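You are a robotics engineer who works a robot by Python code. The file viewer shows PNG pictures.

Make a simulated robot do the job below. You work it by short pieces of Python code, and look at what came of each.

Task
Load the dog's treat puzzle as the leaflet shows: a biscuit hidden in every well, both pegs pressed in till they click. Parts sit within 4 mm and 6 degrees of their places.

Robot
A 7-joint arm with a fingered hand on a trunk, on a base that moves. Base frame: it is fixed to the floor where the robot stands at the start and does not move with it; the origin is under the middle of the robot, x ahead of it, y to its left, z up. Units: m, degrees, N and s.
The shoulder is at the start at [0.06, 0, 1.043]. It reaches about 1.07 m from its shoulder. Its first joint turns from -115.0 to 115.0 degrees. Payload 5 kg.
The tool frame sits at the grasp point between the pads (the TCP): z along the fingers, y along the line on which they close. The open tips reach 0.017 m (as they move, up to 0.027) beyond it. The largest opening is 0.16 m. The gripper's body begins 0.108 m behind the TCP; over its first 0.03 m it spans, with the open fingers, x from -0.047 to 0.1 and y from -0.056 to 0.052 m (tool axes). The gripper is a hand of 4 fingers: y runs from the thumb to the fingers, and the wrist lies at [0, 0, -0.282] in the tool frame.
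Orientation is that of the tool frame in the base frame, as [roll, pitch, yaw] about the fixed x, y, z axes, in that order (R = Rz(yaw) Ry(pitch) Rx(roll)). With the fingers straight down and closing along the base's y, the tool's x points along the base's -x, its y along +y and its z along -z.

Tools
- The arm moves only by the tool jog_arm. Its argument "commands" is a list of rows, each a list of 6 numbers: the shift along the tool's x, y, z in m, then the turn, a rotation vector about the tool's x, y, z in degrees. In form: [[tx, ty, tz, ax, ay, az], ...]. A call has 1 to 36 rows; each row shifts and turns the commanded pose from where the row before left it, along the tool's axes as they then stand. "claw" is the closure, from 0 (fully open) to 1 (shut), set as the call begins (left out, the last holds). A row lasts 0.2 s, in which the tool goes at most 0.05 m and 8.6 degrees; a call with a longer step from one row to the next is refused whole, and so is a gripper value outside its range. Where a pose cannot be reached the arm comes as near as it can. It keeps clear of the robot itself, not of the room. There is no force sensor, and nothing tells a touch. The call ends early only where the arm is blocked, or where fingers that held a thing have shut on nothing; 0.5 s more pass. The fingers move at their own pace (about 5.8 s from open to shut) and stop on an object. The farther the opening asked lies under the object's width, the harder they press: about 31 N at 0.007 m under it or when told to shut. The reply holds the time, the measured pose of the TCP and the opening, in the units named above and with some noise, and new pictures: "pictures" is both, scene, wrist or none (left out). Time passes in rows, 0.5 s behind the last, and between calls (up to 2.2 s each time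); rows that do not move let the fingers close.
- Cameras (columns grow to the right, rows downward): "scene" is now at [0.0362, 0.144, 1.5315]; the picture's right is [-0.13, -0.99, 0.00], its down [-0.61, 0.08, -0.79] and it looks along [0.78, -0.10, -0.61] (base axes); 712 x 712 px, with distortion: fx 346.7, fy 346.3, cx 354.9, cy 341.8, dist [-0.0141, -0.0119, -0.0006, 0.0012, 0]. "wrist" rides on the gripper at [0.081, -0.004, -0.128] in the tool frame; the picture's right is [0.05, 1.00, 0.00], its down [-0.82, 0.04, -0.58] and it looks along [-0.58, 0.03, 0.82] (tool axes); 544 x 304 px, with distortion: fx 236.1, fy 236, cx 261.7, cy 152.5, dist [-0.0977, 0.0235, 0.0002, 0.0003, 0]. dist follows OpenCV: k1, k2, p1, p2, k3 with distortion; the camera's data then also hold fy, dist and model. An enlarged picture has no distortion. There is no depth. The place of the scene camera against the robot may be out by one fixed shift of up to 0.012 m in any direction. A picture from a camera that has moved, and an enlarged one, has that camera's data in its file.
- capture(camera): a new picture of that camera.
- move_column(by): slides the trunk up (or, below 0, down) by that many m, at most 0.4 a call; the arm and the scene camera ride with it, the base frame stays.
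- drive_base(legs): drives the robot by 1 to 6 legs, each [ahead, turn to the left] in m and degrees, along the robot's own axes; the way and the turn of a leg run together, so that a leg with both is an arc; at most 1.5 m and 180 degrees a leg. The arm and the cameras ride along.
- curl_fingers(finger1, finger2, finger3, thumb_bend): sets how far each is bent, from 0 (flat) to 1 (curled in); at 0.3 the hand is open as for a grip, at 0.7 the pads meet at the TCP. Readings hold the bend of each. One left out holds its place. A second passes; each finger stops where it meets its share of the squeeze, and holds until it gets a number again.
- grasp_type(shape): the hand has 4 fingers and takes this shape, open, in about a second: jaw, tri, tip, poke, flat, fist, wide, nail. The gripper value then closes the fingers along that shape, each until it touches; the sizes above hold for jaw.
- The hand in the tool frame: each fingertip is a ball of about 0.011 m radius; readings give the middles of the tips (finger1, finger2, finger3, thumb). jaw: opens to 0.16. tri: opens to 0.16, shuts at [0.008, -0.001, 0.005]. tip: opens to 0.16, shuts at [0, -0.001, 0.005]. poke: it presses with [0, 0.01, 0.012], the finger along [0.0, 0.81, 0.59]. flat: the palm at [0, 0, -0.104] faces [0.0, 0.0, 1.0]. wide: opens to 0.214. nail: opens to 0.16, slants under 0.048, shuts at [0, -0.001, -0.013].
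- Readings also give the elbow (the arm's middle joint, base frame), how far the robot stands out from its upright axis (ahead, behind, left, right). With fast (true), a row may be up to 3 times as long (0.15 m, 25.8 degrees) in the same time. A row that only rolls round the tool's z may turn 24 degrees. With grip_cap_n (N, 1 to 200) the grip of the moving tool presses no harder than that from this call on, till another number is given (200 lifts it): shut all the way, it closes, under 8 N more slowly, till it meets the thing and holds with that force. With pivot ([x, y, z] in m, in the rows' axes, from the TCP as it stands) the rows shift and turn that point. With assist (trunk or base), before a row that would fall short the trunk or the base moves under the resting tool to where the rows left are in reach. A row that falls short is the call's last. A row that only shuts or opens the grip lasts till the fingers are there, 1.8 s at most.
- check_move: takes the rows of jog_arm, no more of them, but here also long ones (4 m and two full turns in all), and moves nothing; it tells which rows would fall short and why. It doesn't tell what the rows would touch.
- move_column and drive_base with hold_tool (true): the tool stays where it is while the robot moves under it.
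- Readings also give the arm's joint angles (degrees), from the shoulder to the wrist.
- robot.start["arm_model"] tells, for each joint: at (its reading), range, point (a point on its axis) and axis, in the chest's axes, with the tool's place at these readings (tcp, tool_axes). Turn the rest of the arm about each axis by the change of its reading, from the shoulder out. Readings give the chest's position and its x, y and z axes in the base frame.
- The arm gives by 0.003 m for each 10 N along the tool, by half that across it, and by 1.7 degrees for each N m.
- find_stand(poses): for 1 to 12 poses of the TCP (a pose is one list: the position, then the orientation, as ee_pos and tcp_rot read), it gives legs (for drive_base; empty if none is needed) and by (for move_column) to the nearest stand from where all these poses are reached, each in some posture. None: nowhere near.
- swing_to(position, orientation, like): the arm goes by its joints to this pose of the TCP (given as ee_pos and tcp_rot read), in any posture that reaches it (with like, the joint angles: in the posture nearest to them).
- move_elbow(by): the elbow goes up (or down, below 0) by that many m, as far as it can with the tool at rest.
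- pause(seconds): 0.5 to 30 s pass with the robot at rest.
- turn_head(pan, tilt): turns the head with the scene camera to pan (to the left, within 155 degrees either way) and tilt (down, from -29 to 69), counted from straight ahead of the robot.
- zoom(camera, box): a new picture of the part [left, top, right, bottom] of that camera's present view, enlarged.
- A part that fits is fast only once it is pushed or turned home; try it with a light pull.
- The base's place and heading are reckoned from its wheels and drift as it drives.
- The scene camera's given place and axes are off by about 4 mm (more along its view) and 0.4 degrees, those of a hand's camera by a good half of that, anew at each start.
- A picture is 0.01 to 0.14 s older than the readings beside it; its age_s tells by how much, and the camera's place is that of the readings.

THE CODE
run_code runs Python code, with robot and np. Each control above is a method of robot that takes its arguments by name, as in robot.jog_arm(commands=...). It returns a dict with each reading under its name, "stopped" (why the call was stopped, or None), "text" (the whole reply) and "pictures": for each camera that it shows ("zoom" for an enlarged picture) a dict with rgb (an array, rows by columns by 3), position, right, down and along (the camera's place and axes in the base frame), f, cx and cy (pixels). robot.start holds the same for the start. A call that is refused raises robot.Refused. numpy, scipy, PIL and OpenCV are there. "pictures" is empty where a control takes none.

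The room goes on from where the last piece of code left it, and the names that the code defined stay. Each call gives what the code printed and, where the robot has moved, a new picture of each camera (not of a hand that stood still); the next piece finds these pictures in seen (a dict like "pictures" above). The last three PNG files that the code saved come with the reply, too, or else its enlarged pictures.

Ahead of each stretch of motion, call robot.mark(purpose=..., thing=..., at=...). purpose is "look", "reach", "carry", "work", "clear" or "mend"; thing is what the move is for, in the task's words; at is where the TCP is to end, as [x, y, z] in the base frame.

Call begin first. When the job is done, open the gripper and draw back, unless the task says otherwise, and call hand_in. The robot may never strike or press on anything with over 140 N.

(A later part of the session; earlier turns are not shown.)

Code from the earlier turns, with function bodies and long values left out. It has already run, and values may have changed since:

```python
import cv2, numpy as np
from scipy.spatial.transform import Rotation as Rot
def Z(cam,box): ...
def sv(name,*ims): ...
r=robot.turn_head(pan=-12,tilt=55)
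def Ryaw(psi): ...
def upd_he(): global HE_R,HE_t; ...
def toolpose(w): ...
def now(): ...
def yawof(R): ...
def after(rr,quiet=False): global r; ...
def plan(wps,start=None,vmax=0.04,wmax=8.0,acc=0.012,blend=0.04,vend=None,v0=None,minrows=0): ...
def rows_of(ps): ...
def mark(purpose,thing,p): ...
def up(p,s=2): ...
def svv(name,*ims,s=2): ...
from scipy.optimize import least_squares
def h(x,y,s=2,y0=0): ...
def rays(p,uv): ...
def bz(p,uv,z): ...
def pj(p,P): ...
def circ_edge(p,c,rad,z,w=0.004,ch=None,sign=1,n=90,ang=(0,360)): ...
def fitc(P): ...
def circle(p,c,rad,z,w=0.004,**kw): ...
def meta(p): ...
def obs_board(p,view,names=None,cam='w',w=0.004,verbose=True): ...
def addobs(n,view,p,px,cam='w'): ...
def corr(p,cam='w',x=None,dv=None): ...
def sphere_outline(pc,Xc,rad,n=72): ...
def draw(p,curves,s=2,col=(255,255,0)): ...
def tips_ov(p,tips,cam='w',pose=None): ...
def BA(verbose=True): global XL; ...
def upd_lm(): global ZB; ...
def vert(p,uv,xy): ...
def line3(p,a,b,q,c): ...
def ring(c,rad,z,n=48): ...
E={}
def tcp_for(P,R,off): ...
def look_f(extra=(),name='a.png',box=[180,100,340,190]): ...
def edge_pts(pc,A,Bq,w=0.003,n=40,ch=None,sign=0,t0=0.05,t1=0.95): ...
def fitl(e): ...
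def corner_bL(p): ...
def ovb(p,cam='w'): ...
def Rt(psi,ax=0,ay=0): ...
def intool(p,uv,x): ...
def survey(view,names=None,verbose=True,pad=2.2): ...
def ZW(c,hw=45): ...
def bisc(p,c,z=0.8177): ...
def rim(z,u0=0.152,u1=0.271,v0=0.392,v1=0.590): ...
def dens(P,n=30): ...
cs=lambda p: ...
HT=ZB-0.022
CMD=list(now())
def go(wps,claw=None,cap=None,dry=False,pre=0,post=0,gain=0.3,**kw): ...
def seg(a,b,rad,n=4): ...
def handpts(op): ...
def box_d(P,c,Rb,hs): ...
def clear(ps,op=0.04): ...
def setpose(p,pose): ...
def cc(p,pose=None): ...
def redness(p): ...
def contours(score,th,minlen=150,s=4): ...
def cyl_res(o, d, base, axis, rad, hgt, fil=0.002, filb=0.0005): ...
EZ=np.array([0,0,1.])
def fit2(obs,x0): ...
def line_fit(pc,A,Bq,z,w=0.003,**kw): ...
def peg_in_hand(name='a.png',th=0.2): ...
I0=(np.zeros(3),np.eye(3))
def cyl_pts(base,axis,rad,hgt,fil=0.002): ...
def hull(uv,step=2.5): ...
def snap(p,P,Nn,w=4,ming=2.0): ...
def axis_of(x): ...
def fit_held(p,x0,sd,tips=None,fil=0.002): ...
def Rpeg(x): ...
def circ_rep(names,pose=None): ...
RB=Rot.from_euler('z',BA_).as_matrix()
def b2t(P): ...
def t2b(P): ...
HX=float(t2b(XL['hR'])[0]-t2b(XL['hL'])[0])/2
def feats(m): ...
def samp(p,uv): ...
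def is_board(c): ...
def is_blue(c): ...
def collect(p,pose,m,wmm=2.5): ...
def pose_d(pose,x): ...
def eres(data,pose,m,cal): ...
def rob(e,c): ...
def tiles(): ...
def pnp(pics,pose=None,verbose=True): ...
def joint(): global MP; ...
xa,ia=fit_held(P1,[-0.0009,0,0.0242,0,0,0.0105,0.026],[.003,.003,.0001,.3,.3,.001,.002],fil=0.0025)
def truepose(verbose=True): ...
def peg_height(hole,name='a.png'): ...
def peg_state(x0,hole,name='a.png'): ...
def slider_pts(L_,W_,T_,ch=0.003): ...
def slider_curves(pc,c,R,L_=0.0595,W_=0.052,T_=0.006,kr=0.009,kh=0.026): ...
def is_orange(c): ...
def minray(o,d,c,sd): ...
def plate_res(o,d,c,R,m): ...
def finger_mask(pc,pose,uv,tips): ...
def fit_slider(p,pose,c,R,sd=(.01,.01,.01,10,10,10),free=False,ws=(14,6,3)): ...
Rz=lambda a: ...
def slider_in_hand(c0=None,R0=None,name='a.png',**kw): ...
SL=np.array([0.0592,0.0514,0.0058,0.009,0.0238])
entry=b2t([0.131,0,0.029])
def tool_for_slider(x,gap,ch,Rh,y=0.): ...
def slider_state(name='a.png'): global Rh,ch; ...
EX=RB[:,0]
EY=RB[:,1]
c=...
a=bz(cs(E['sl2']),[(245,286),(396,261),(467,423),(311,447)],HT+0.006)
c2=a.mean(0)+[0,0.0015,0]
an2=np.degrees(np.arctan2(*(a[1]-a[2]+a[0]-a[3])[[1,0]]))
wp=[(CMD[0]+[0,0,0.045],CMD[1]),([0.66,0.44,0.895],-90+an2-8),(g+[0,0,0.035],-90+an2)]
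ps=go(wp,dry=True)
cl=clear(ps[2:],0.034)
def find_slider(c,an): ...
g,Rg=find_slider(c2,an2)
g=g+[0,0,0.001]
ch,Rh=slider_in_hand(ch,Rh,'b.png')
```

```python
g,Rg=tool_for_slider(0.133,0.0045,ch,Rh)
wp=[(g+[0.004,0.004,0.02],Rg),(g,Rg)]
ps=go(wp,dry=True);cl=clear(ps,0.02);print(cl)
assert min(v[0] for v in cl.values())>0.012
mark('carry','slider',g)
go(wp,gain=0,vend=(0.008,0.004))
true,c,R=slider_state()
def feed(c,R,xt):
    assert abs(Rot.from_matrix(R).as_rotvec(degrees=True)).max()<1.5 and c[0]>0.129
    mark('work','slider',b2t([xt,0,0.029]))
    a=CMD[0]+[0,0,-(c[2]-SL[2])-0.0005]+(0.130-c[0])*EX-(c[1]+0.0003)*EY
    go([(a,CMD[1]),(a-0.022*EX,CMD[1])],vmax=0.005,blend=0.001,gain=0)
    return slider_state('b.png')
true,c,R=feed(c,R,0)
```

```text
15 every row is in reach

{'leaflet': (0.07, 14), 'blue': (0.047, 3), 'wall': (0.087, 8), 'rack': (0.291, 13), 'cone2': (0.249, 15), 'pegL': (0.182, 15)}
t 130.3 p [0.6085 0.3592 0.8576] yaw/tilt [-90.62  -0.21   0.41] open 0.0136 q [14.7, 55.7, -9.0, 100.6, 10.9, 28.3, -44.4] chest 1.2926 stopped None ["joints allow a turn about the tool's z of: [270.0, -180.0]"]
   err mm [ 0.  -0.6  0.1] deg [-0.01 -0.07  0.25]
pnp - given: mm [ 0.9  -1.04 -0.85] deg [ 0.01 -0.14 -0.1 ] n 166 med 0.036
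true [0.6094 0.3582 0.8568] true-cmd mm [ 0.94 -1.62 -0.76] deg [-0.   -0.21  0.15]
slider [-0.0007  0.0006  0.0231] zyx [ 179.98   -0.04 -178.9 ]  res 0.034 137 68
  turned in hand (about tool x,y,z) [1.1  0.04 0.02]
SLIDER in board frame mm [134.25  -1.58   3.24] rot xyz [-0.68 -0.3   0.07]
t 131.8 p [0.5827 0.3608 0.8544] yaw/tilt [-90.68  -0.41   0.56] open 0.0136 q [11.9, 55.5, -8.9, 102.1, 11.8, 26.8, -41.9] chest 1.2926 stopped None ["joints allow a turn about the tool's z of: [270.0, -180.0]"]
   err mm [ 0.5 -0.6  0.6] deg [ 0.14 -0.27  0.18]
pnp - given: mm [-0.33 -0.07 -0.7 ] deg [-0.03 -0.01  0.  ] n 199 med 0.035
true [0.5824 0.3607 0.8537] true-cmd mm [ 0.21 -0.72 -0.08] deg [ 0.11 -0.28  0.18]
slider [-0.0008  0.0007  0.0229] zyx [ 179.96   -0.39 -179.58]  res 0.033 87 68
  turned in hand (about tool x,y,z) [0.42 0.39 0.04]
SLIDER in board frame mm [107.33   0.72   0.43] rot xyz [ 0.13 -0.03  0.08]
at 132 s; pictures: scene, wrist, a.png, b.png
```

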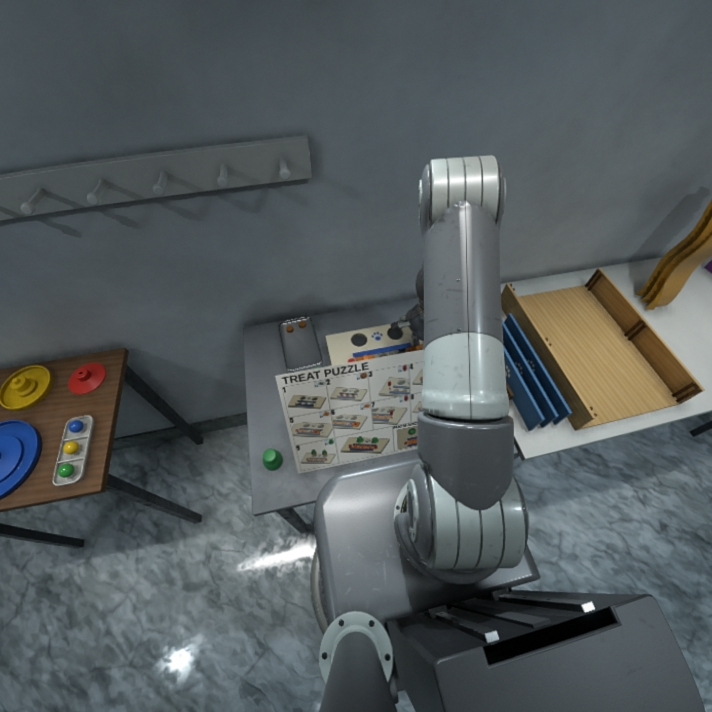

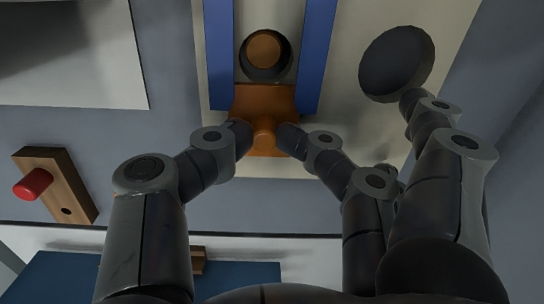

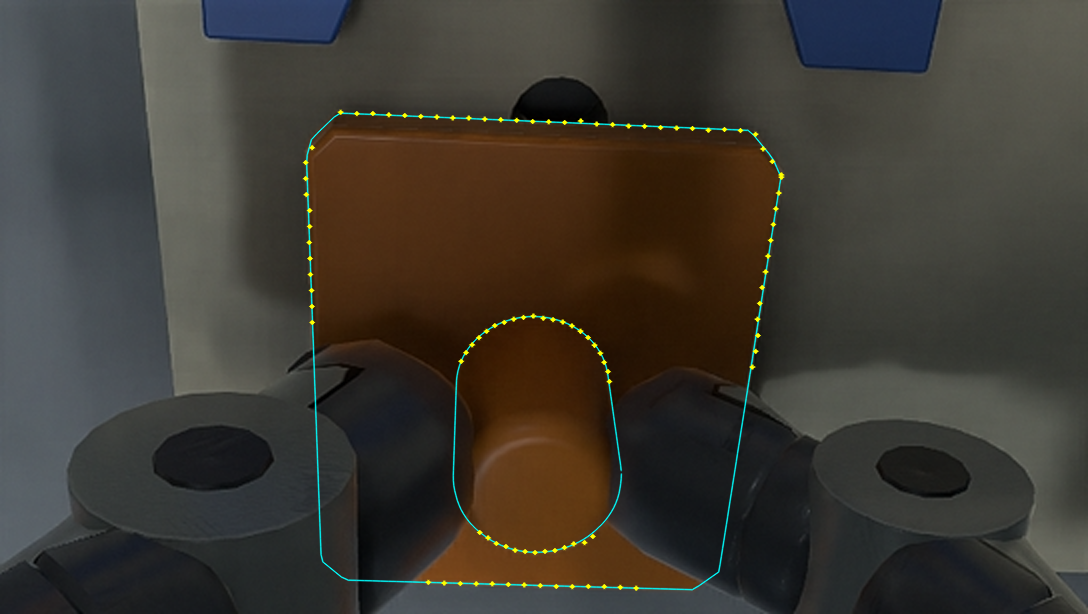

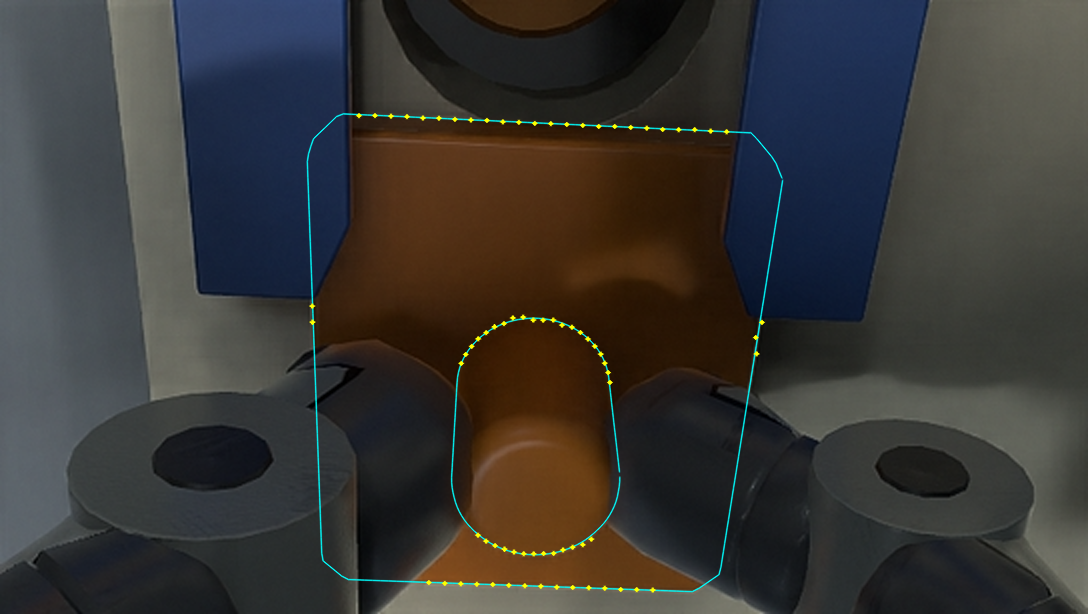

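```python
a=CMD[0]-0.008*EX-0.0007*EY+[0,0,0.0006]
go([(a,CMD[1]),(a+(0.008-c[0]+0.0002)*EX-0.0003*EY,CMD[1])],vmax=0.014,gain=0,vend=(0.006,0.004))
true,c,R=slider_state()
def track_ov(true,box,name,xs=(-0.061,0,0.061)):
    p=Z('wrist',box);pc=cc(p,true);cv_=[]
    for x in xs:
        q=slider_curves(pc,b2t([x,0,SL[2]]),RB,*SL);cv_+=[q[0],q[2]]
    sv(name,draw(p,cv_));return p
p=track_ov(true,[130,0,410,157],'b.png',(-0.061,0))
```

```text
t 134.1 p [0.4757 0.3613 0.855 ] yaw/tilt [-90.71  -0.5    0.54] open 0.0137 q [-0.6, 53.9, -9.8, 107.2, 16.9, 23.1, -33.4] chest 1.2931 stopped None ["joints allow a turn about the tool's z of: [260.0, -200.0]"]
   err mm [ 0.6 -0.6  0.6] deg [ 0.12 -0.36  0.15]
pnp - given: mm [ 0.44  0.76 -1.27] deg [0.08 0.09 0.06] n 345 med 0.045
true [0.4761 0.3621 0.8537] true-cmd mm [ 1.04  0.13 -0.71] deg [ 0.2  -0.27  0.21]
slider [-0.0006  0.0007  0.0225] zyx [ 179.24   -0.52 -178.34]  res 0.039 29 68
  turned in hand (about tool x,y,z) [1.66 0.51 0.77]
SLIDER in board frame mm [0.82 0.63 0.73] rot xyz [-1.03  0.11 -0.61]
at 134 s; pictures: scene, wrist, a.png, b.png
```

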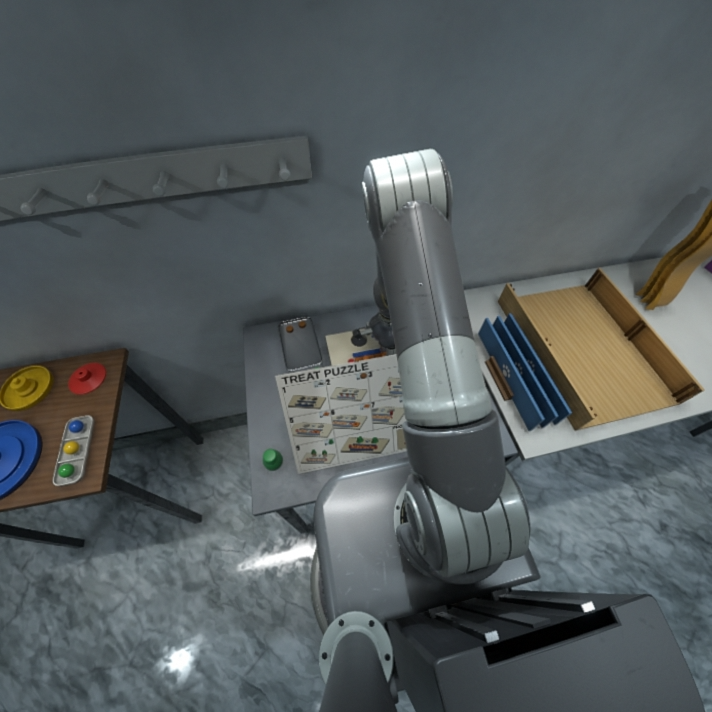

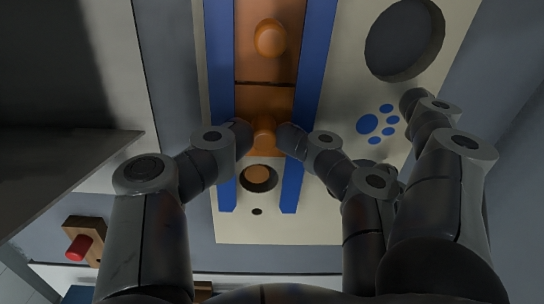

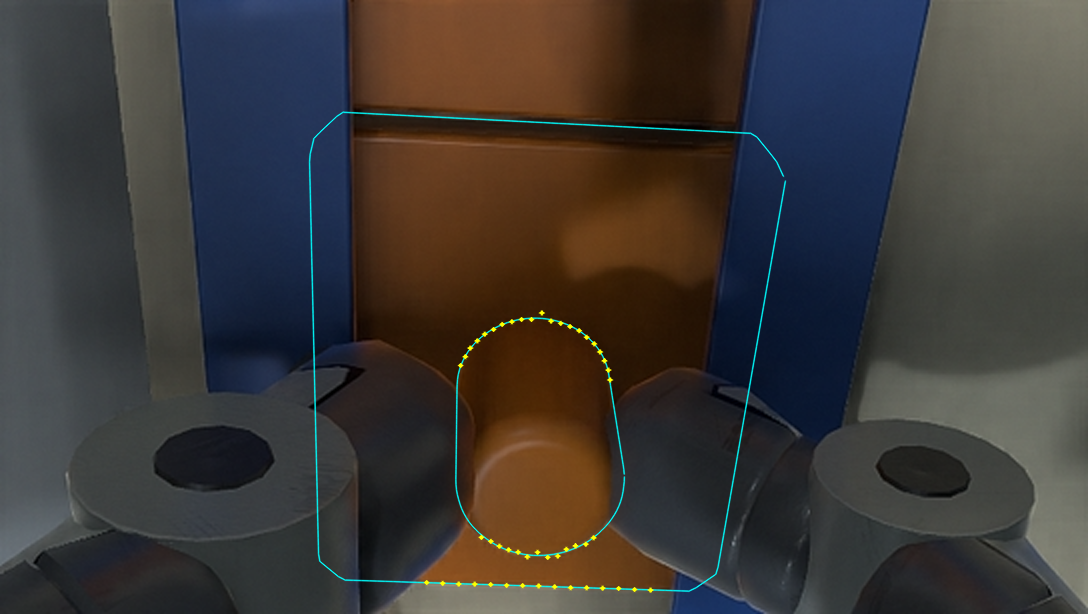

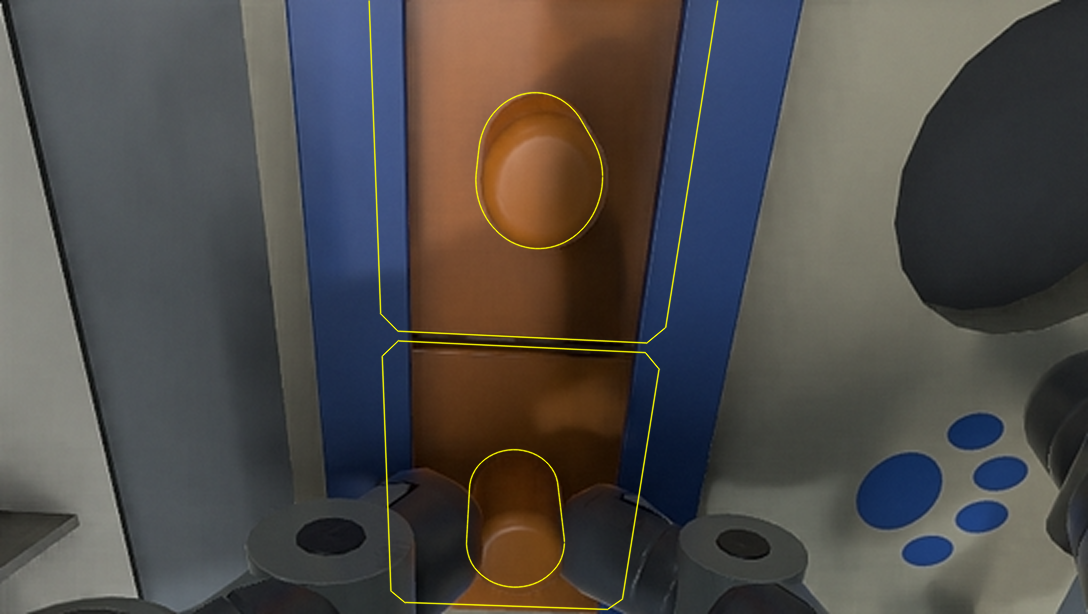

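```python
def raw(steps,claw=None,cap=None):
    rows=[[float(x) for x in np.r_[CMD[1].T@np.array(s),0,0,0]] for s in steps];a={}
    if claw is not None: a['claw']=claw
    if cap is not None: a['grip_cap_n']=cap
    p,R=after(robot.jog_arm(commands=rows,**a));CMD[0]=CMD[0]+np.sum(steps,0);print('   err mm',((p-CMD[0])*1e3).round(1))
mark('clear','slider',CMD[0]+[0,0,0.04])
raw([-0.0007*EX,0.0003*EZ,0.0012*EZ,0.0015*EZ],claw=0.825)
c3=np.array([0.7083,0.2342,HT+0.006]);an3=100.8
g=np.r_[c3[:2],HT+0.029]
wp=[(CMD[0]+[0,0,0.035],CMD[1]),([0.70,0.365,0.89],0),(g+[0,0,0.035],-90+an3)]
ps=go(wp,dry=True);cl=clear(ps[2:],0.034);print(cl)
assert min(v[0] for v in cl.values())>0.012
mark('reach','slider',g)
go(wp,gain=0.2,claw=0.8)
g,Rg=find_slider(c3,an3);print(g)
```

```text
t 136.2 p [0.4738 0.3614 0.8559] yaw/tilt [-90.76  -0.2    0.45] open 0.029 q [-0.8, 53.5, -9.8, 107.4, 16.7, 23.6, -33.4] chest 1.293 stopped None ["joints allow a turn about the tool's z of: [260.0, -200.0]"]
   err mm [-0.5 -0.5 -1.5]
19 every row is in reach

{'leaflet': (0.038, 17), 'blue': (0.028, 17), 'wall': (0.117, 2), 'rack': (0.193, 0), 'cone2': (0.163, 0), 'pegL': (0.085, 0)}
t 140.5 p [0.708  0.2347 0.8648] yaw/tilt [10.86 -0.11 -0.  ] open 0.0307 q [46.9, 51.4, 9.4, 110.6, -28.0, 22.7, -128.2] chest 1.2934 stopped None ["joints allow a turn about the tool's z of: [360.0, -70.0]"]
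   err mm [-0.3  0.5 -1.9] deg [-0.   -0.11  0.06]
slider [0.7057 0.2323 0.8077] zyx [99.56 -0.01 -0.02]  res 0.083 143 85
[0.706  0.2322 0.831 ]
at 141 s; pictures: scene, wrist, a.png
```

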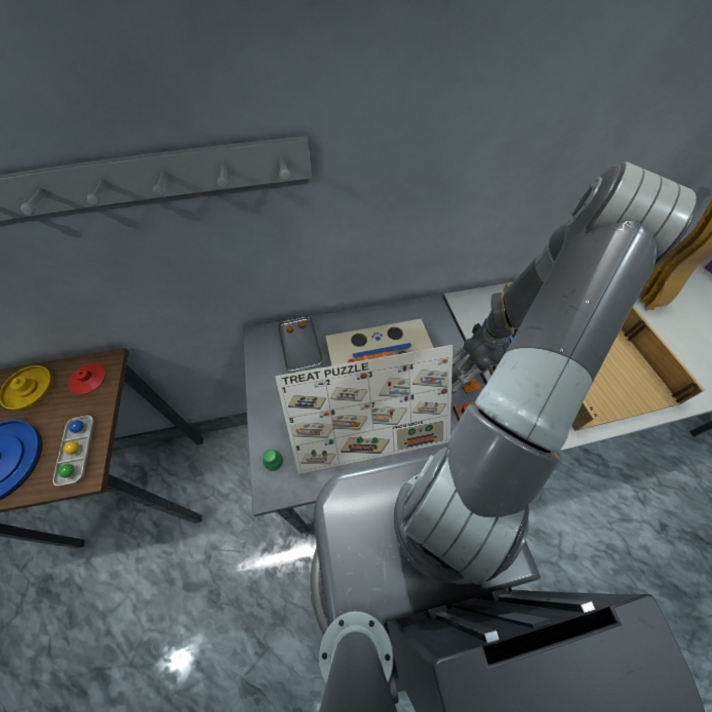

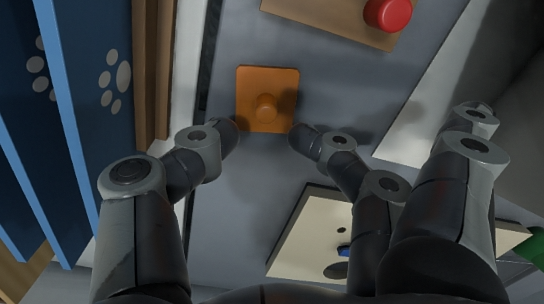

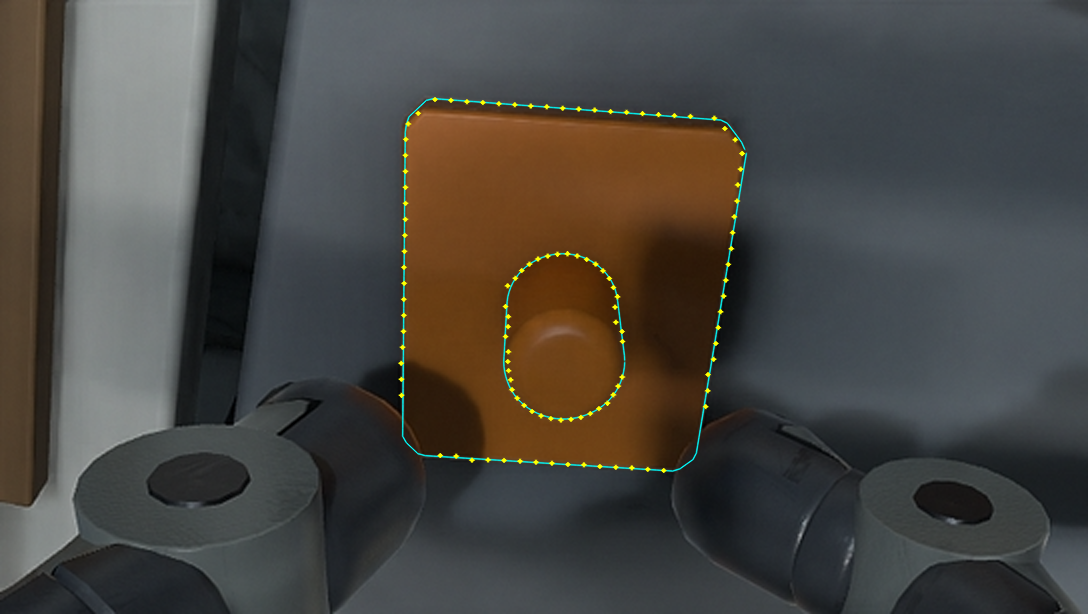

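```python
U4={'pose':((CMD[0]+now()[0])/2,now()[1]),'pg':Z('wrist',[330,0,450,67])}
g=g+[0,0,0.0007];Rg=Ryaw(10.0);mark('reach','slider',g)
go([(g,Rg)],vend=(0.008,0.012),gain=0)
ch,Rh=slider_in_hand(sd=(.01,.01,.01,.3,.3,10))
assert np.hypot(ch[0],ch[1])<0.0025 and 0.0215<ch[2]<0.0255
mark('carry','slider',entry)
go([(CMD[0]+[0,0,0.045],CMD[1])],claw=1,cap=18,pre=1,v0=(0.01,0.005),gain=0);print(r['fingertips'])
ch,Rh=slider_in_hand(ch,Rh,'b.png')
assert r['opening']>0.012
g,Rg=tool_for_slider(0.133,0.0045,ch,Rh)
wp=[([0.69,0.355,0.88],-15),(g+[0.004,0.002,0.02],Rg),(g,Rg)]
ps=go(wp,dry=True);cl=clear(ps,0.02);print(cl)
assert min(v[0] for v in cl.values())>0.012
mark('carry','slider',g)
go(wp,gain=0,vend=(0.008,0.004))
true,c,R=slider_state()
```

```text
t 141.9 p [0.7068 0.2326 0.8302] yaw/tilt [10.21 -0.07  0.01] open 0.0307 q [45.5, 55.9, 7.8, 109.1, -28.0, 19.2, -125.7] chest 1.2934 stopped None ["joints allow a turn about the tool's z of: [360.0, -70.0]"]
   err mm [ 0.8  0.4 -1.5] deg [ 0.01 -0.07  0.21]
slider [-0.0006 -0.0005  0.0224] zyx [179.61  -0.11 179.97]  res 0.044 154 122
  turned in hand (about tool x,y,z) [-0.02  0.11  0.39]
t 144.2 p [0.7064 0.2331 0.8754] yaw/tilt [10.28 -0.07  0.06] open 0.0132 q [47.4, 49.8, 10.0, 111.7, -28.5, 23.5, -127.6] chest 1.2934 stopped None ["joints allow a turn about the tool's z of: [360.0, -70.0]"]
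   err mm [ 0.5  0.9 -1.3] deg [ 0.06 -0.08  0.28]
[[0.0303, 0.1029, 0.0017], [-0.0005, 0.0172, 0.006], [-0.0309, 0.0962, 0.0031], [-0.0007, -0.0176, 0.0038]]
slider [-0.0007  0.0008  0.0218] zyx [ 178.31   -0.63 -177.99]  res 0.029 142 72
  turned in hand (about tool x,y,z) [2.02 0.6  1.7 ]
17 every row is in reach

{'leaflet': (0.032, 0), 'blue': (0.034, 0), 'wall': (0.12, 13), 'rack': (0.296, 15), 'cone2': (0.247, 17), 'pegL': (0.165, 7)}
t 148.1 p [0.6084 0.3587 0.8552] yaw/tilt [-89.09  -0.63   1.69] open 0.0132 q [15.0, 55.4, -8.4, 101.8, 12.2, 25.6, -46.1] chest 1.2931 stopped None ["joints allow a turn about the tool's z of: [270.0, -180.0]"]
   err mm [ 0.3 -0.2 -1.4] deg [-0.33 -0.03  0.01]
pnp - given: mm [-0.64  0.28 -0.09] deg [ 0.04 -0.11  0.03] n 158 med 0.033
true [0.6077 0.359  0.8551] true-cmd mm [-0.39  0.09 -1.5 ] deg [-0.29 -0.15  0.04]
slider [-0.0007  0.0009  0.0219] zyx [ 178.16   -0.44 -177.38]  res 0.034 141 72
  turned in hand (about tool x,y,z) [2.62 0.4  1.84]
SLIDER in board frame mm [132.72   0.07   2.85] rot xyz [-0.89 -0.36 -0.11]
at 148 s; pictures: scene, wrist, b.png, a.png
```

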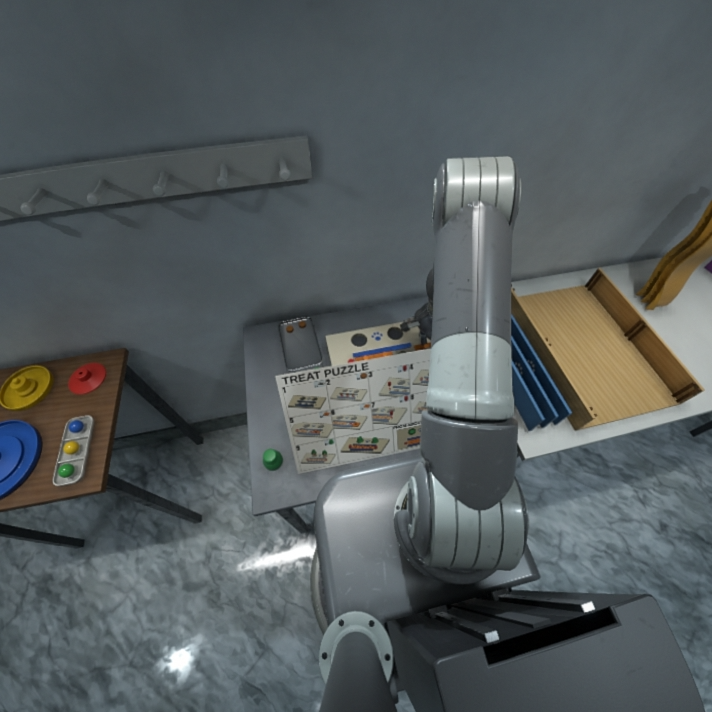

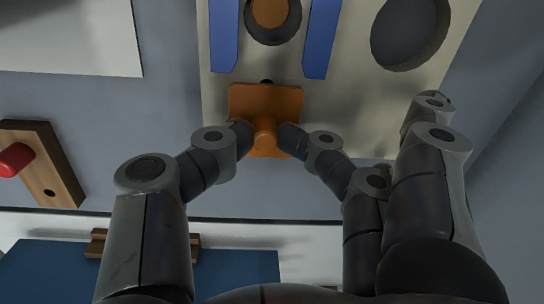

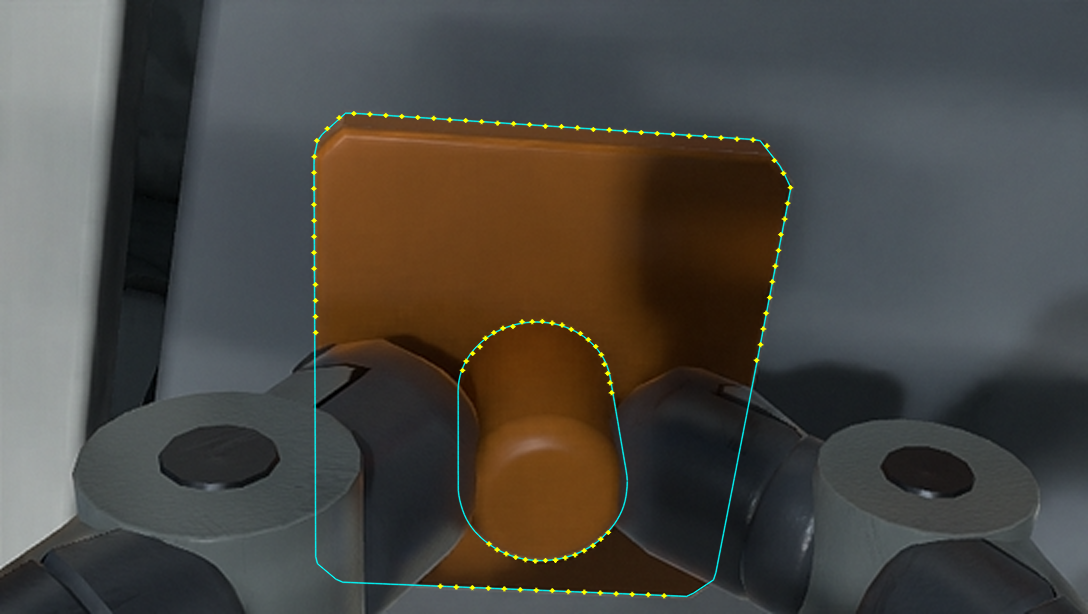

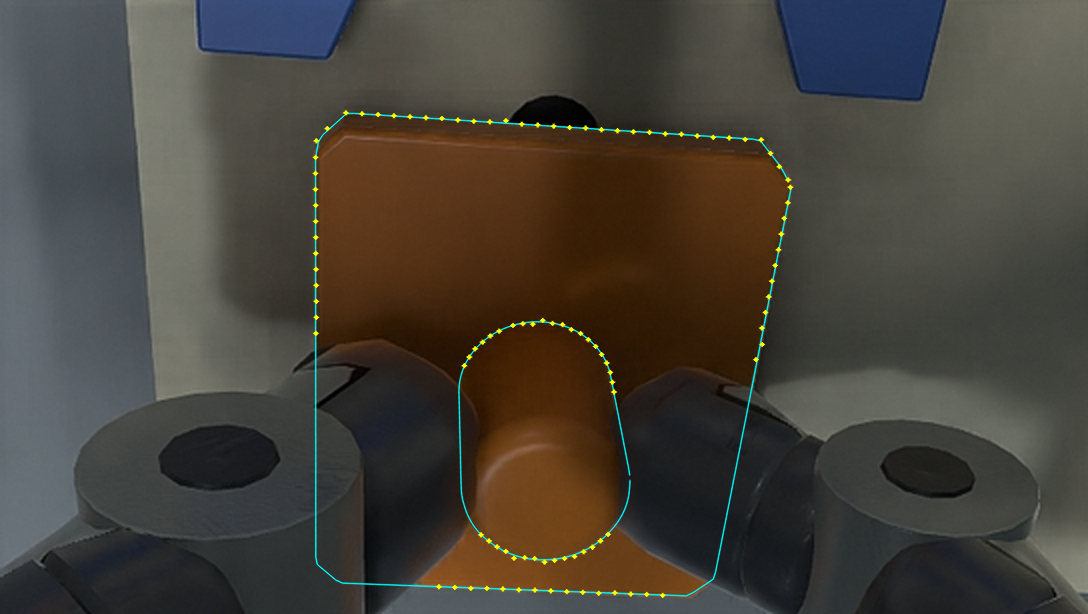

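```python
true,c,R=feed(c,R,0.061)
assert c[0]<0.1115
a=CMD[0]-0.006*EX-0.5*c[1]*EY+[0,0,0.001]
go([(a,CMD[1]),(a+(0.006-c[0]+0.0605)*EX,CMD[1])],vmax=0.009,gain=0,vend=(0.005,0.004))
true,c,R=slider_state()
p=track_ov(true,[130,0,410,165],'b.png',(0,0.061))
```

```text
t 149.5 p [0.5826 0.3586 0.8545] yaw/tilt [-89.05  -0.65   1.85] open 0.0132 q [12.5, 55.0, -8.2, 103.6, 13.1, 24.0, -43.8] chest 1.2931 stopped None ["joints allow a turn about the tool's z of: [270.0, -180.0]"]
   err mm [-0.8 -0.3  1.2] deg [-0.17 -0.05  0.04]
pnp - given: mm [-0.33  0.4  -1.39] deg [-0.07 -0.06  0.05] n 206 med 0.053
true [0.5823 0.359  0.8531] true-cmd mm [-1.12  0.13 -0.19] deg [-0.24 -0.11  0.09]
slider [-0.0006  0.001   0.0219] zyx [ 177.96   -1.   -177.39]  res 0.032 88 74
  turned in hand (about tool x,y,z) [2.63 0.96 2.06]
SLIDER in board frame mm [107.08  -0.21   0.83] rot xyz [-0.85  0.23 -0.26]
t 151.3 p [0.5367 0.3613 0.8531] yaw/tilt [-88.97  -0.87   1.81] open 0.0132 q [7.5, 54.0, -8.2, 106.3, 14.6, 21.9, -39.4] chest 1.2931 stopped None ["joints allow a turn about the tool's z of: [270.0, -190.0]"]
   err mm [-0.1  1.7 -1.2] deg [-0.21 -0.27  0.11]
pnp - given: mm [ 0.17 -1.1   0.56] deg [ 0.04  0.1  -0.03] n 228 med 0.034
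true [0.5369 0.3602 0.8537] true-cmd mm [ 0.07  0.55 -0.63] deg [-0.17 -0.18  0.09]
slider [-0.0005  0.0013  0.0214] zyx [ 178.19   -1.02 -176.87]  res 0.032 76 73
  turned in hand (about tool x,y,z) [3.14 0.97 1.84]
SLIDER in board frame mm [61.62  0.63  1.83] rot xyz [-1.29  0.17 -0.05]
at 151 s; pictures: scene, wrist, a.png, b.png
```

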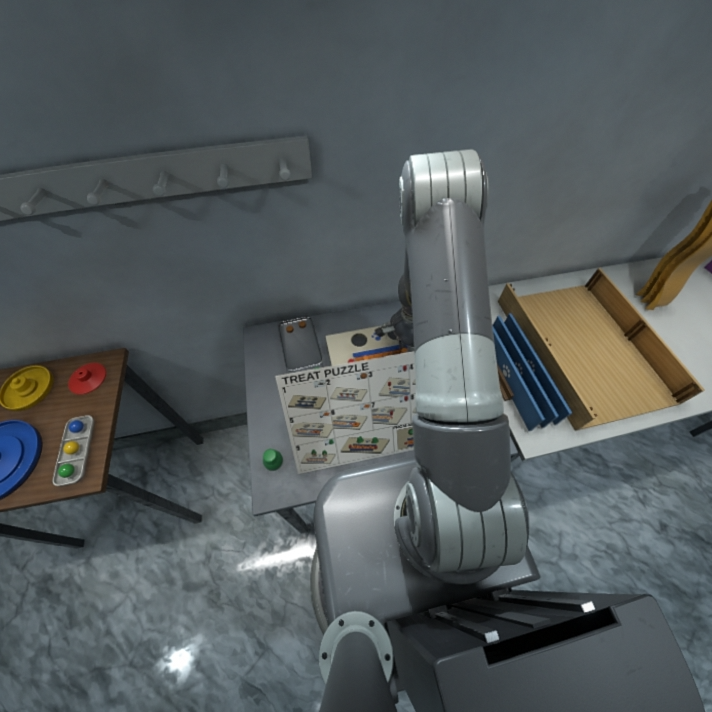

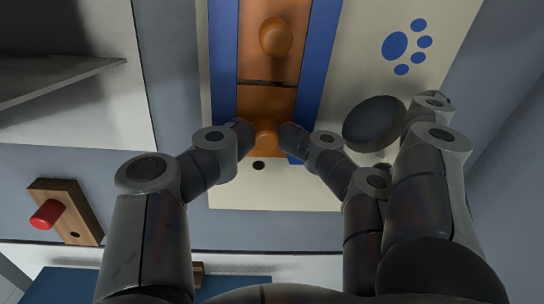

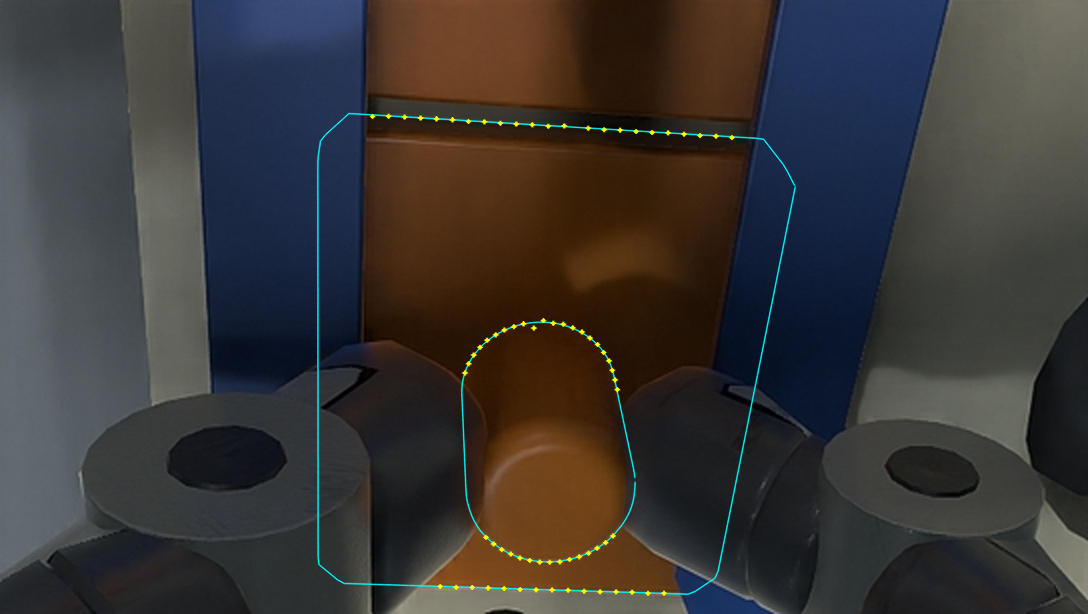

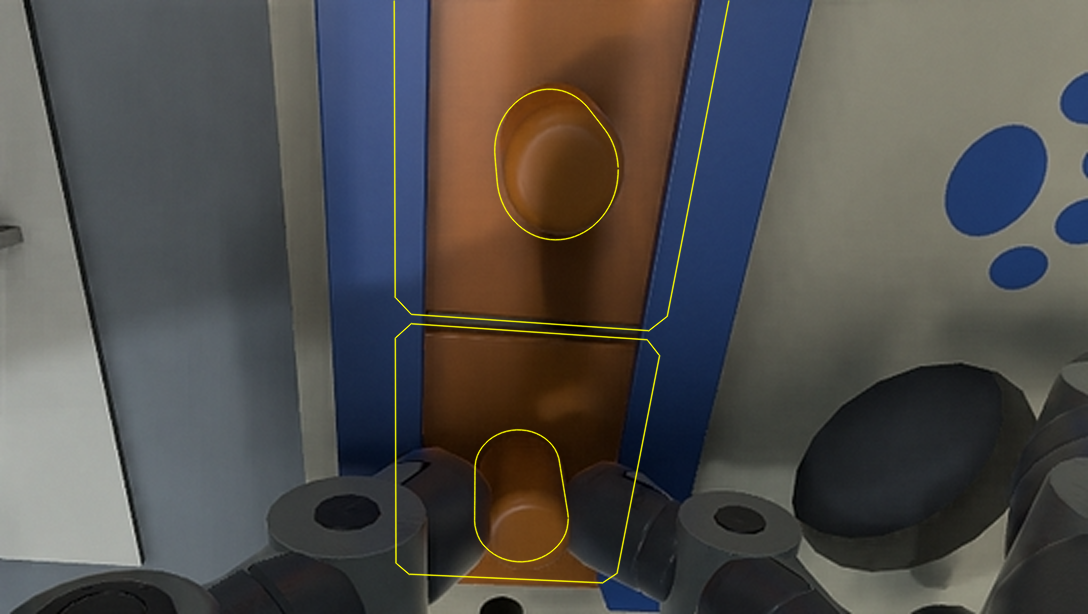

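```python
w=robot.capture(camera='wrist')['pictures']['wrist'];print('leaflet base corner',bz(cc(w,true),(157.5,149.5),HT+0.002))
mark('clear','slider',CMD[0]+[0,0,0.04])
raw([-0.0011*EX,0.0002*EZ,0.0012*EZ,0.0015*EZ],claw=0.825)
pg2=np.array([0.6517,0.1450,0.8200])
for ps_ in(-90,-86,-82,-78,-74):
    for ay in (0,):
        print(ps_,[clear([(pg2+[0,0,z],Ryaw(ps_))],0.034)['leaflet'][0] for z in(0.025,0.045,0.055)])
def path2(psi,hv): return [(CMD[0]+[0,0,0.035],CMD[1]),([0.725,0.36,0.885],-90),([0.722,0.145,0.875],psi),(pg2+[0,0,hv],psi)]
ps=go(path2(-82,0.05),dry=True,blend=0.05);print(clear(ps,0.034))
```

```text
leaflet base corner [[0.5835 0.2668 0.8046]]
t 152.6 p [0.536  0.3592 0.8564] yaw/tilt [-89.04  -0.72   1.77] open 0.0316 q [7.3, 53.7, -8.3, 106.6, 14.6, 22.1, -39.4] chest 1.293 stopped None ["joints allow a turn about the tool's z of: [270.0, -190.0]"]
   err mm [ 0.3 -0.5 -0.8]
-90 [0.012, 0.019, 0.021]
-86 [0.016, 0.018, 0.02]
-82 [0.015, 0.018, 0.018]
-78 [0.014, 0.016, 0.015]
-74 [0.014, 0.013, 0.012]
16 every row is in reach

{'leaflet': (0.018, 16), 'blue': (0.05, 8), 'wall': (0.123, 6), 'rack': (0.238, 2), 'cone2': (0.186, 0), 'pegL': (0.134, 0)}
at 153 s; pictures: scene, wrist
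```

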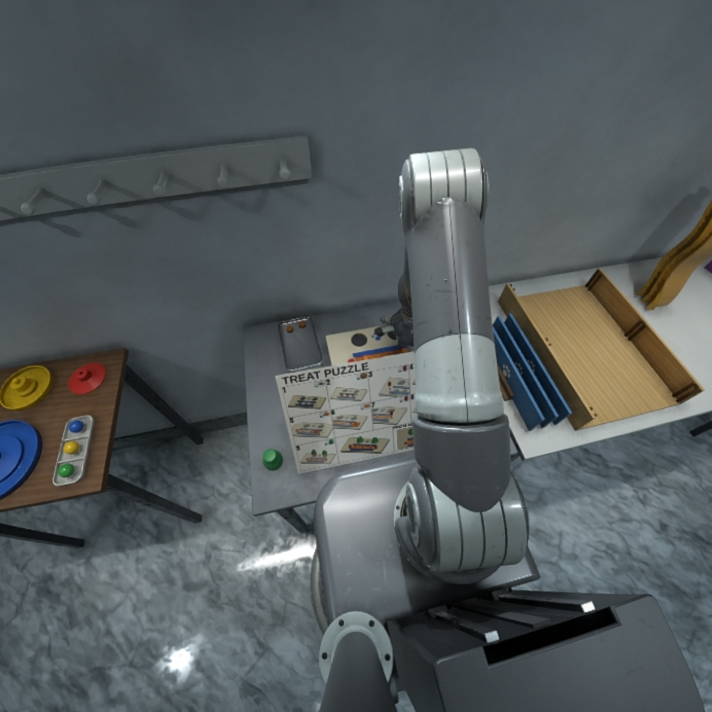

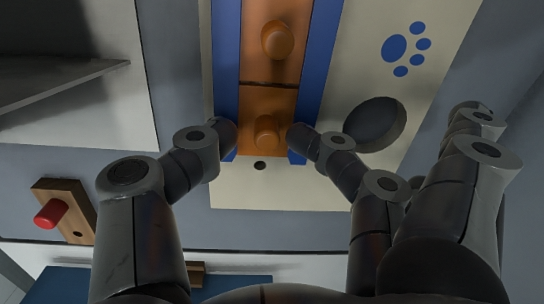

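```python
wp=path2(-85,0.052);ps=go(wp,dry=True,blend=0.05);cl=clear(ps,0.034);print(cl)
assert min(v[0] for v in cl.values())>0.012
mark('reach','peg',pg2+[0,0,0.025])
go(wp,blend=0.05,claw=0.79,gain=0.2,vend=(0.012,0.02))
def peg_free(z0,name='a.png'):
    w=robot.capture(camera='wrist')['pictures']['wrist'];p=ZW(pj(cc(w,I0),[0,0,z0-0.012])[0],55);pc=cc(p,I0)
    c=max(contours(redness(p),0.2),key=len);o,d=rays(pc,c);d/=np.linalg.norm(d,axis=1)[:,None]
    s=least_squares(lambda x:1e3*cyl_res(o,d,np.r_[x,z0],-EZ,0.0104,0.026),[0.0001,0.0001],loss='soft_l1',f_scale=0.1,x_scale=1e-3)
    x,im=fit_held(p,np.r_[s.x,z0,0,0,xa[5:]],[.005,.005,.004,.3,.3,.00002,.00005],r['fingertips'],fil=0.0025);sv(name,im);return x
x=peg_free(0.052)
```

```text
16 every row is in reach

{'leaflet': (0.019, 16), 'blue': (0.049, 9), 'wall': (0.123, 6), 'rack': (0.238, 2), 'cone2': (0.186, 0), 'pegL': (0.134, 0)}
t 156.4 p [0.6498 0.1465 0.8701] yaw/tilt [-85.05  -0.19   0.15] open 0.0331 q [38.6, 45.2, -2.1, 129.1, 13.4, 6.5, -63.4] chest 1.2944 stopped None ["joints allow a turn about the tool's z of: [300.0, -180.0]"]
   err mm [-1.9  1.5 -1.9] deg [ 0.15 -0.19 -0.05]
[-0.0024 -0.0009  0.0531  0.0653  0.0549  0.0105  0.026 ] res 0.057 n 206
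at 156 s; pictures: scene, wrist, a.png
```

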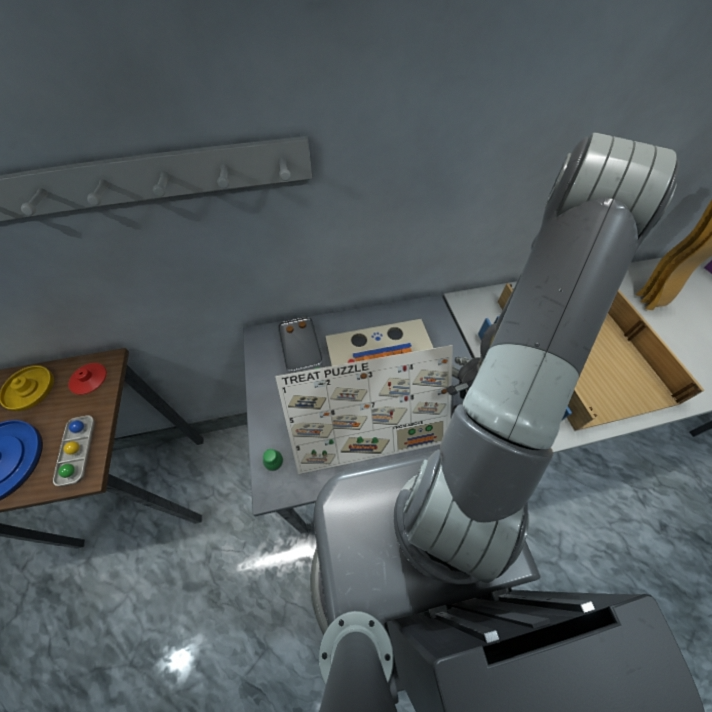

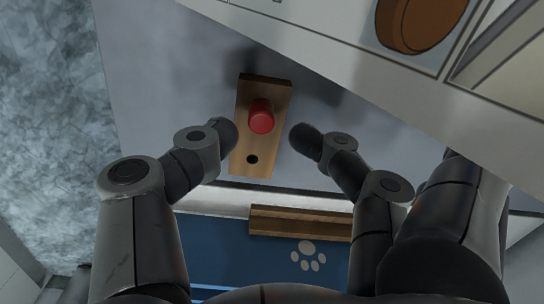

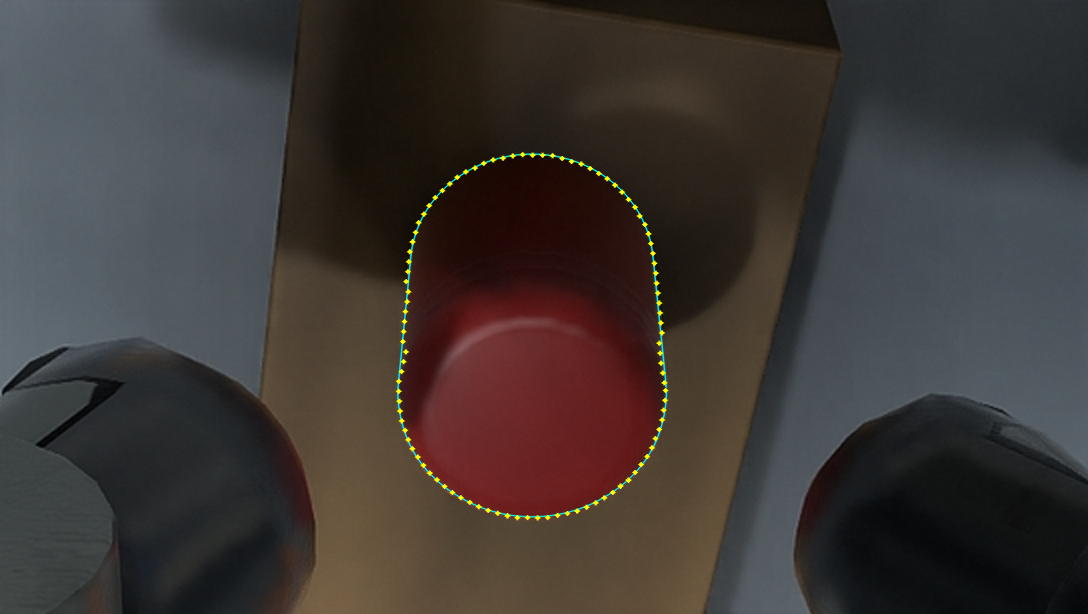

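```python
g=CMD[0]+CMD[1]@(x[:3]-[0,0,0.0248])
ps=go([(g,CMD[1])],dry=True,vmax=0.007);print(clear(ps,0.034))
mark('reach','peg',g)
go([(g,CMD[1])],vmax=0.007,gain=0)
xg=peg_free(0.0248)
```

```text
5 every row is in reach

{'leaflet': (0.017, 5), 'blue': (0.118, 5), 'wall': (0.336, 0), 'rack': (0.462, 0), 'cone2': (0.32, 0), 'pegL': (0.235, 2)}
t 157.7 p [0.6536 0.1462 0.8422] yaw/tilt [-85.06  -0.25   0.03] open 0.0331 q [40.2, 49.8, -1.1, 126.8, 13.6, 3.7, -63.0] chest 1.2944 stopped None ["joints allow a turn about the tool's z of: [300.0, -190.0]"]
   err mm [-0.2  1.5 -1.1] deg [-0.   -0.21 -0.05]
[ 0.0021  0.0005  0.0242  0.0505 -0.0722  0.0105  0.026 ] res 0.041 n 243
at 158 s; pictures: scene, wrist, a.png
```

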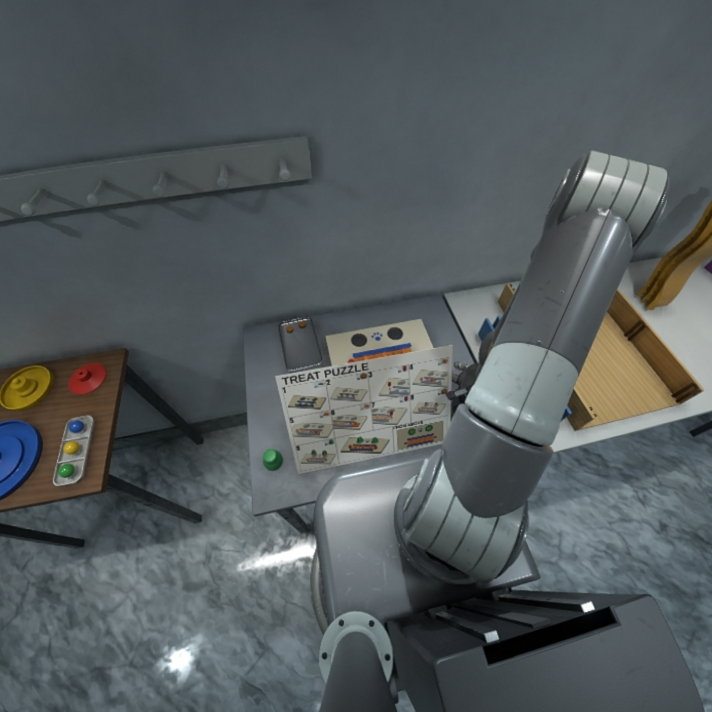

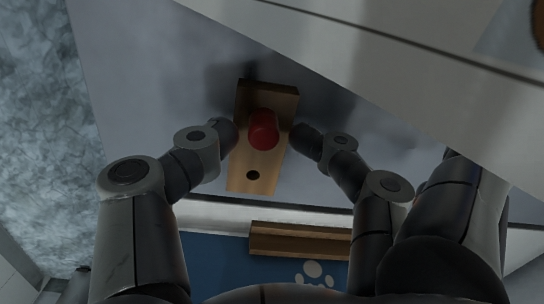

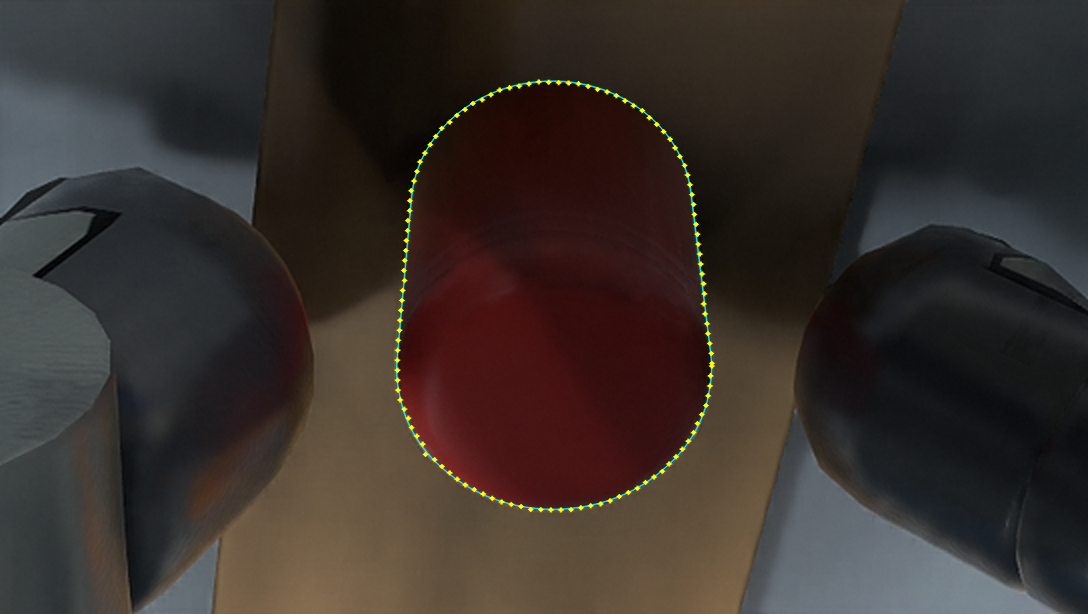

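```python
raw([CMD[1]@np.array([0.002,0.0002,-0.0008])])
xg=peg_free(0.025)
assert abs(xg[0])<0.0016
HG0=Z('wrist',[200,70,330,200])
raw([np.zeros(3)],claw=1,cap=200);print(r['fingertips'])
HG1=Z('wrist',[200,70,330,200])
hr=b2t([HX,0,0]);mark('carry','peg',hr+[0,0,0.025])
go([(CMD[0]+[0,0,0.028],CMD[1])],vmax=0.007,gain=0)
p=Z('wrist',[215,95,315,163]);xh,im=fit_held(p,np.r_[xg[:3],3,0,xa[5:]],[.003,.003,.0003,5,5,.00002,.00005],r['fingertips'],fil=0.0025);sv('b.png',im)
xh2,_=fit_held(p,xh,[.003,.003,.005,5,5,.00002,.00005],r['fingertips'],fil=0.0025)
```

```text
t 158.2 p [0.6536 0.145  0.8436] yaw/tilt [-84.99  -0.18   0.23] open 0.0331 q [40.1, 49.6, -1.0, 127.2, 13.7, 3.5, -62.8] chest 1.2944 stopped None ["joints allow a turn about the tool's z of: [300.0, -190.0]"]
   err mm [ 1.8  0.3 -0.5]
[-0.0001  0.0008  0.0254  0.0836 -0.0201  0.0105  0.026 ] res 0.036 n 240
t 159.7 p [0.6536 0.145  0.8435] yaw/tilt [-84.99  -0.15   0.2 ] open 0.0167 q [40.1, 49.6, -1.0, 127.2, 13.7, 3.5, -62.9] chest 1.2944 stopped None ["joints allow a turn about the tool's z of: [300.0, -190.0]"]
   err mm [ 1.9  0.3 -0.6]
[[0.0294, 0.1123, -0.0044], [0.0002, 0.0171, 0.006], [-0.0298, 0.1123, -0.0049], [0.0002, -0.0183, 0.0034]]
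t 161.1 p [0.6505 0.1438 0.8712] yaw/tilt [-85.01  -0.16   0.17] open 0.0167 q [39.2, 45.1, -1.9, 129.2, 12.6, 6.5, -63.1] chest 1.2944 stopped None ["joints allow a turn about the tool's z of: [310.0, -180.0]"]
   err mm [-1.3 -0.9 -0.9] deg [ 0.14 -0.12 -0.  ]
[-0.0005  0.0007  0.0254  3.4403  2.089   0.0105  0.026 ] res 0.021 n 121
[-0.0003  0.0007  0.025   3.3778  1.5963  0.0105  0.026 ] res 0.023 n 123
at 161 s; pictures: scene, wrist, a.png, b.png
```

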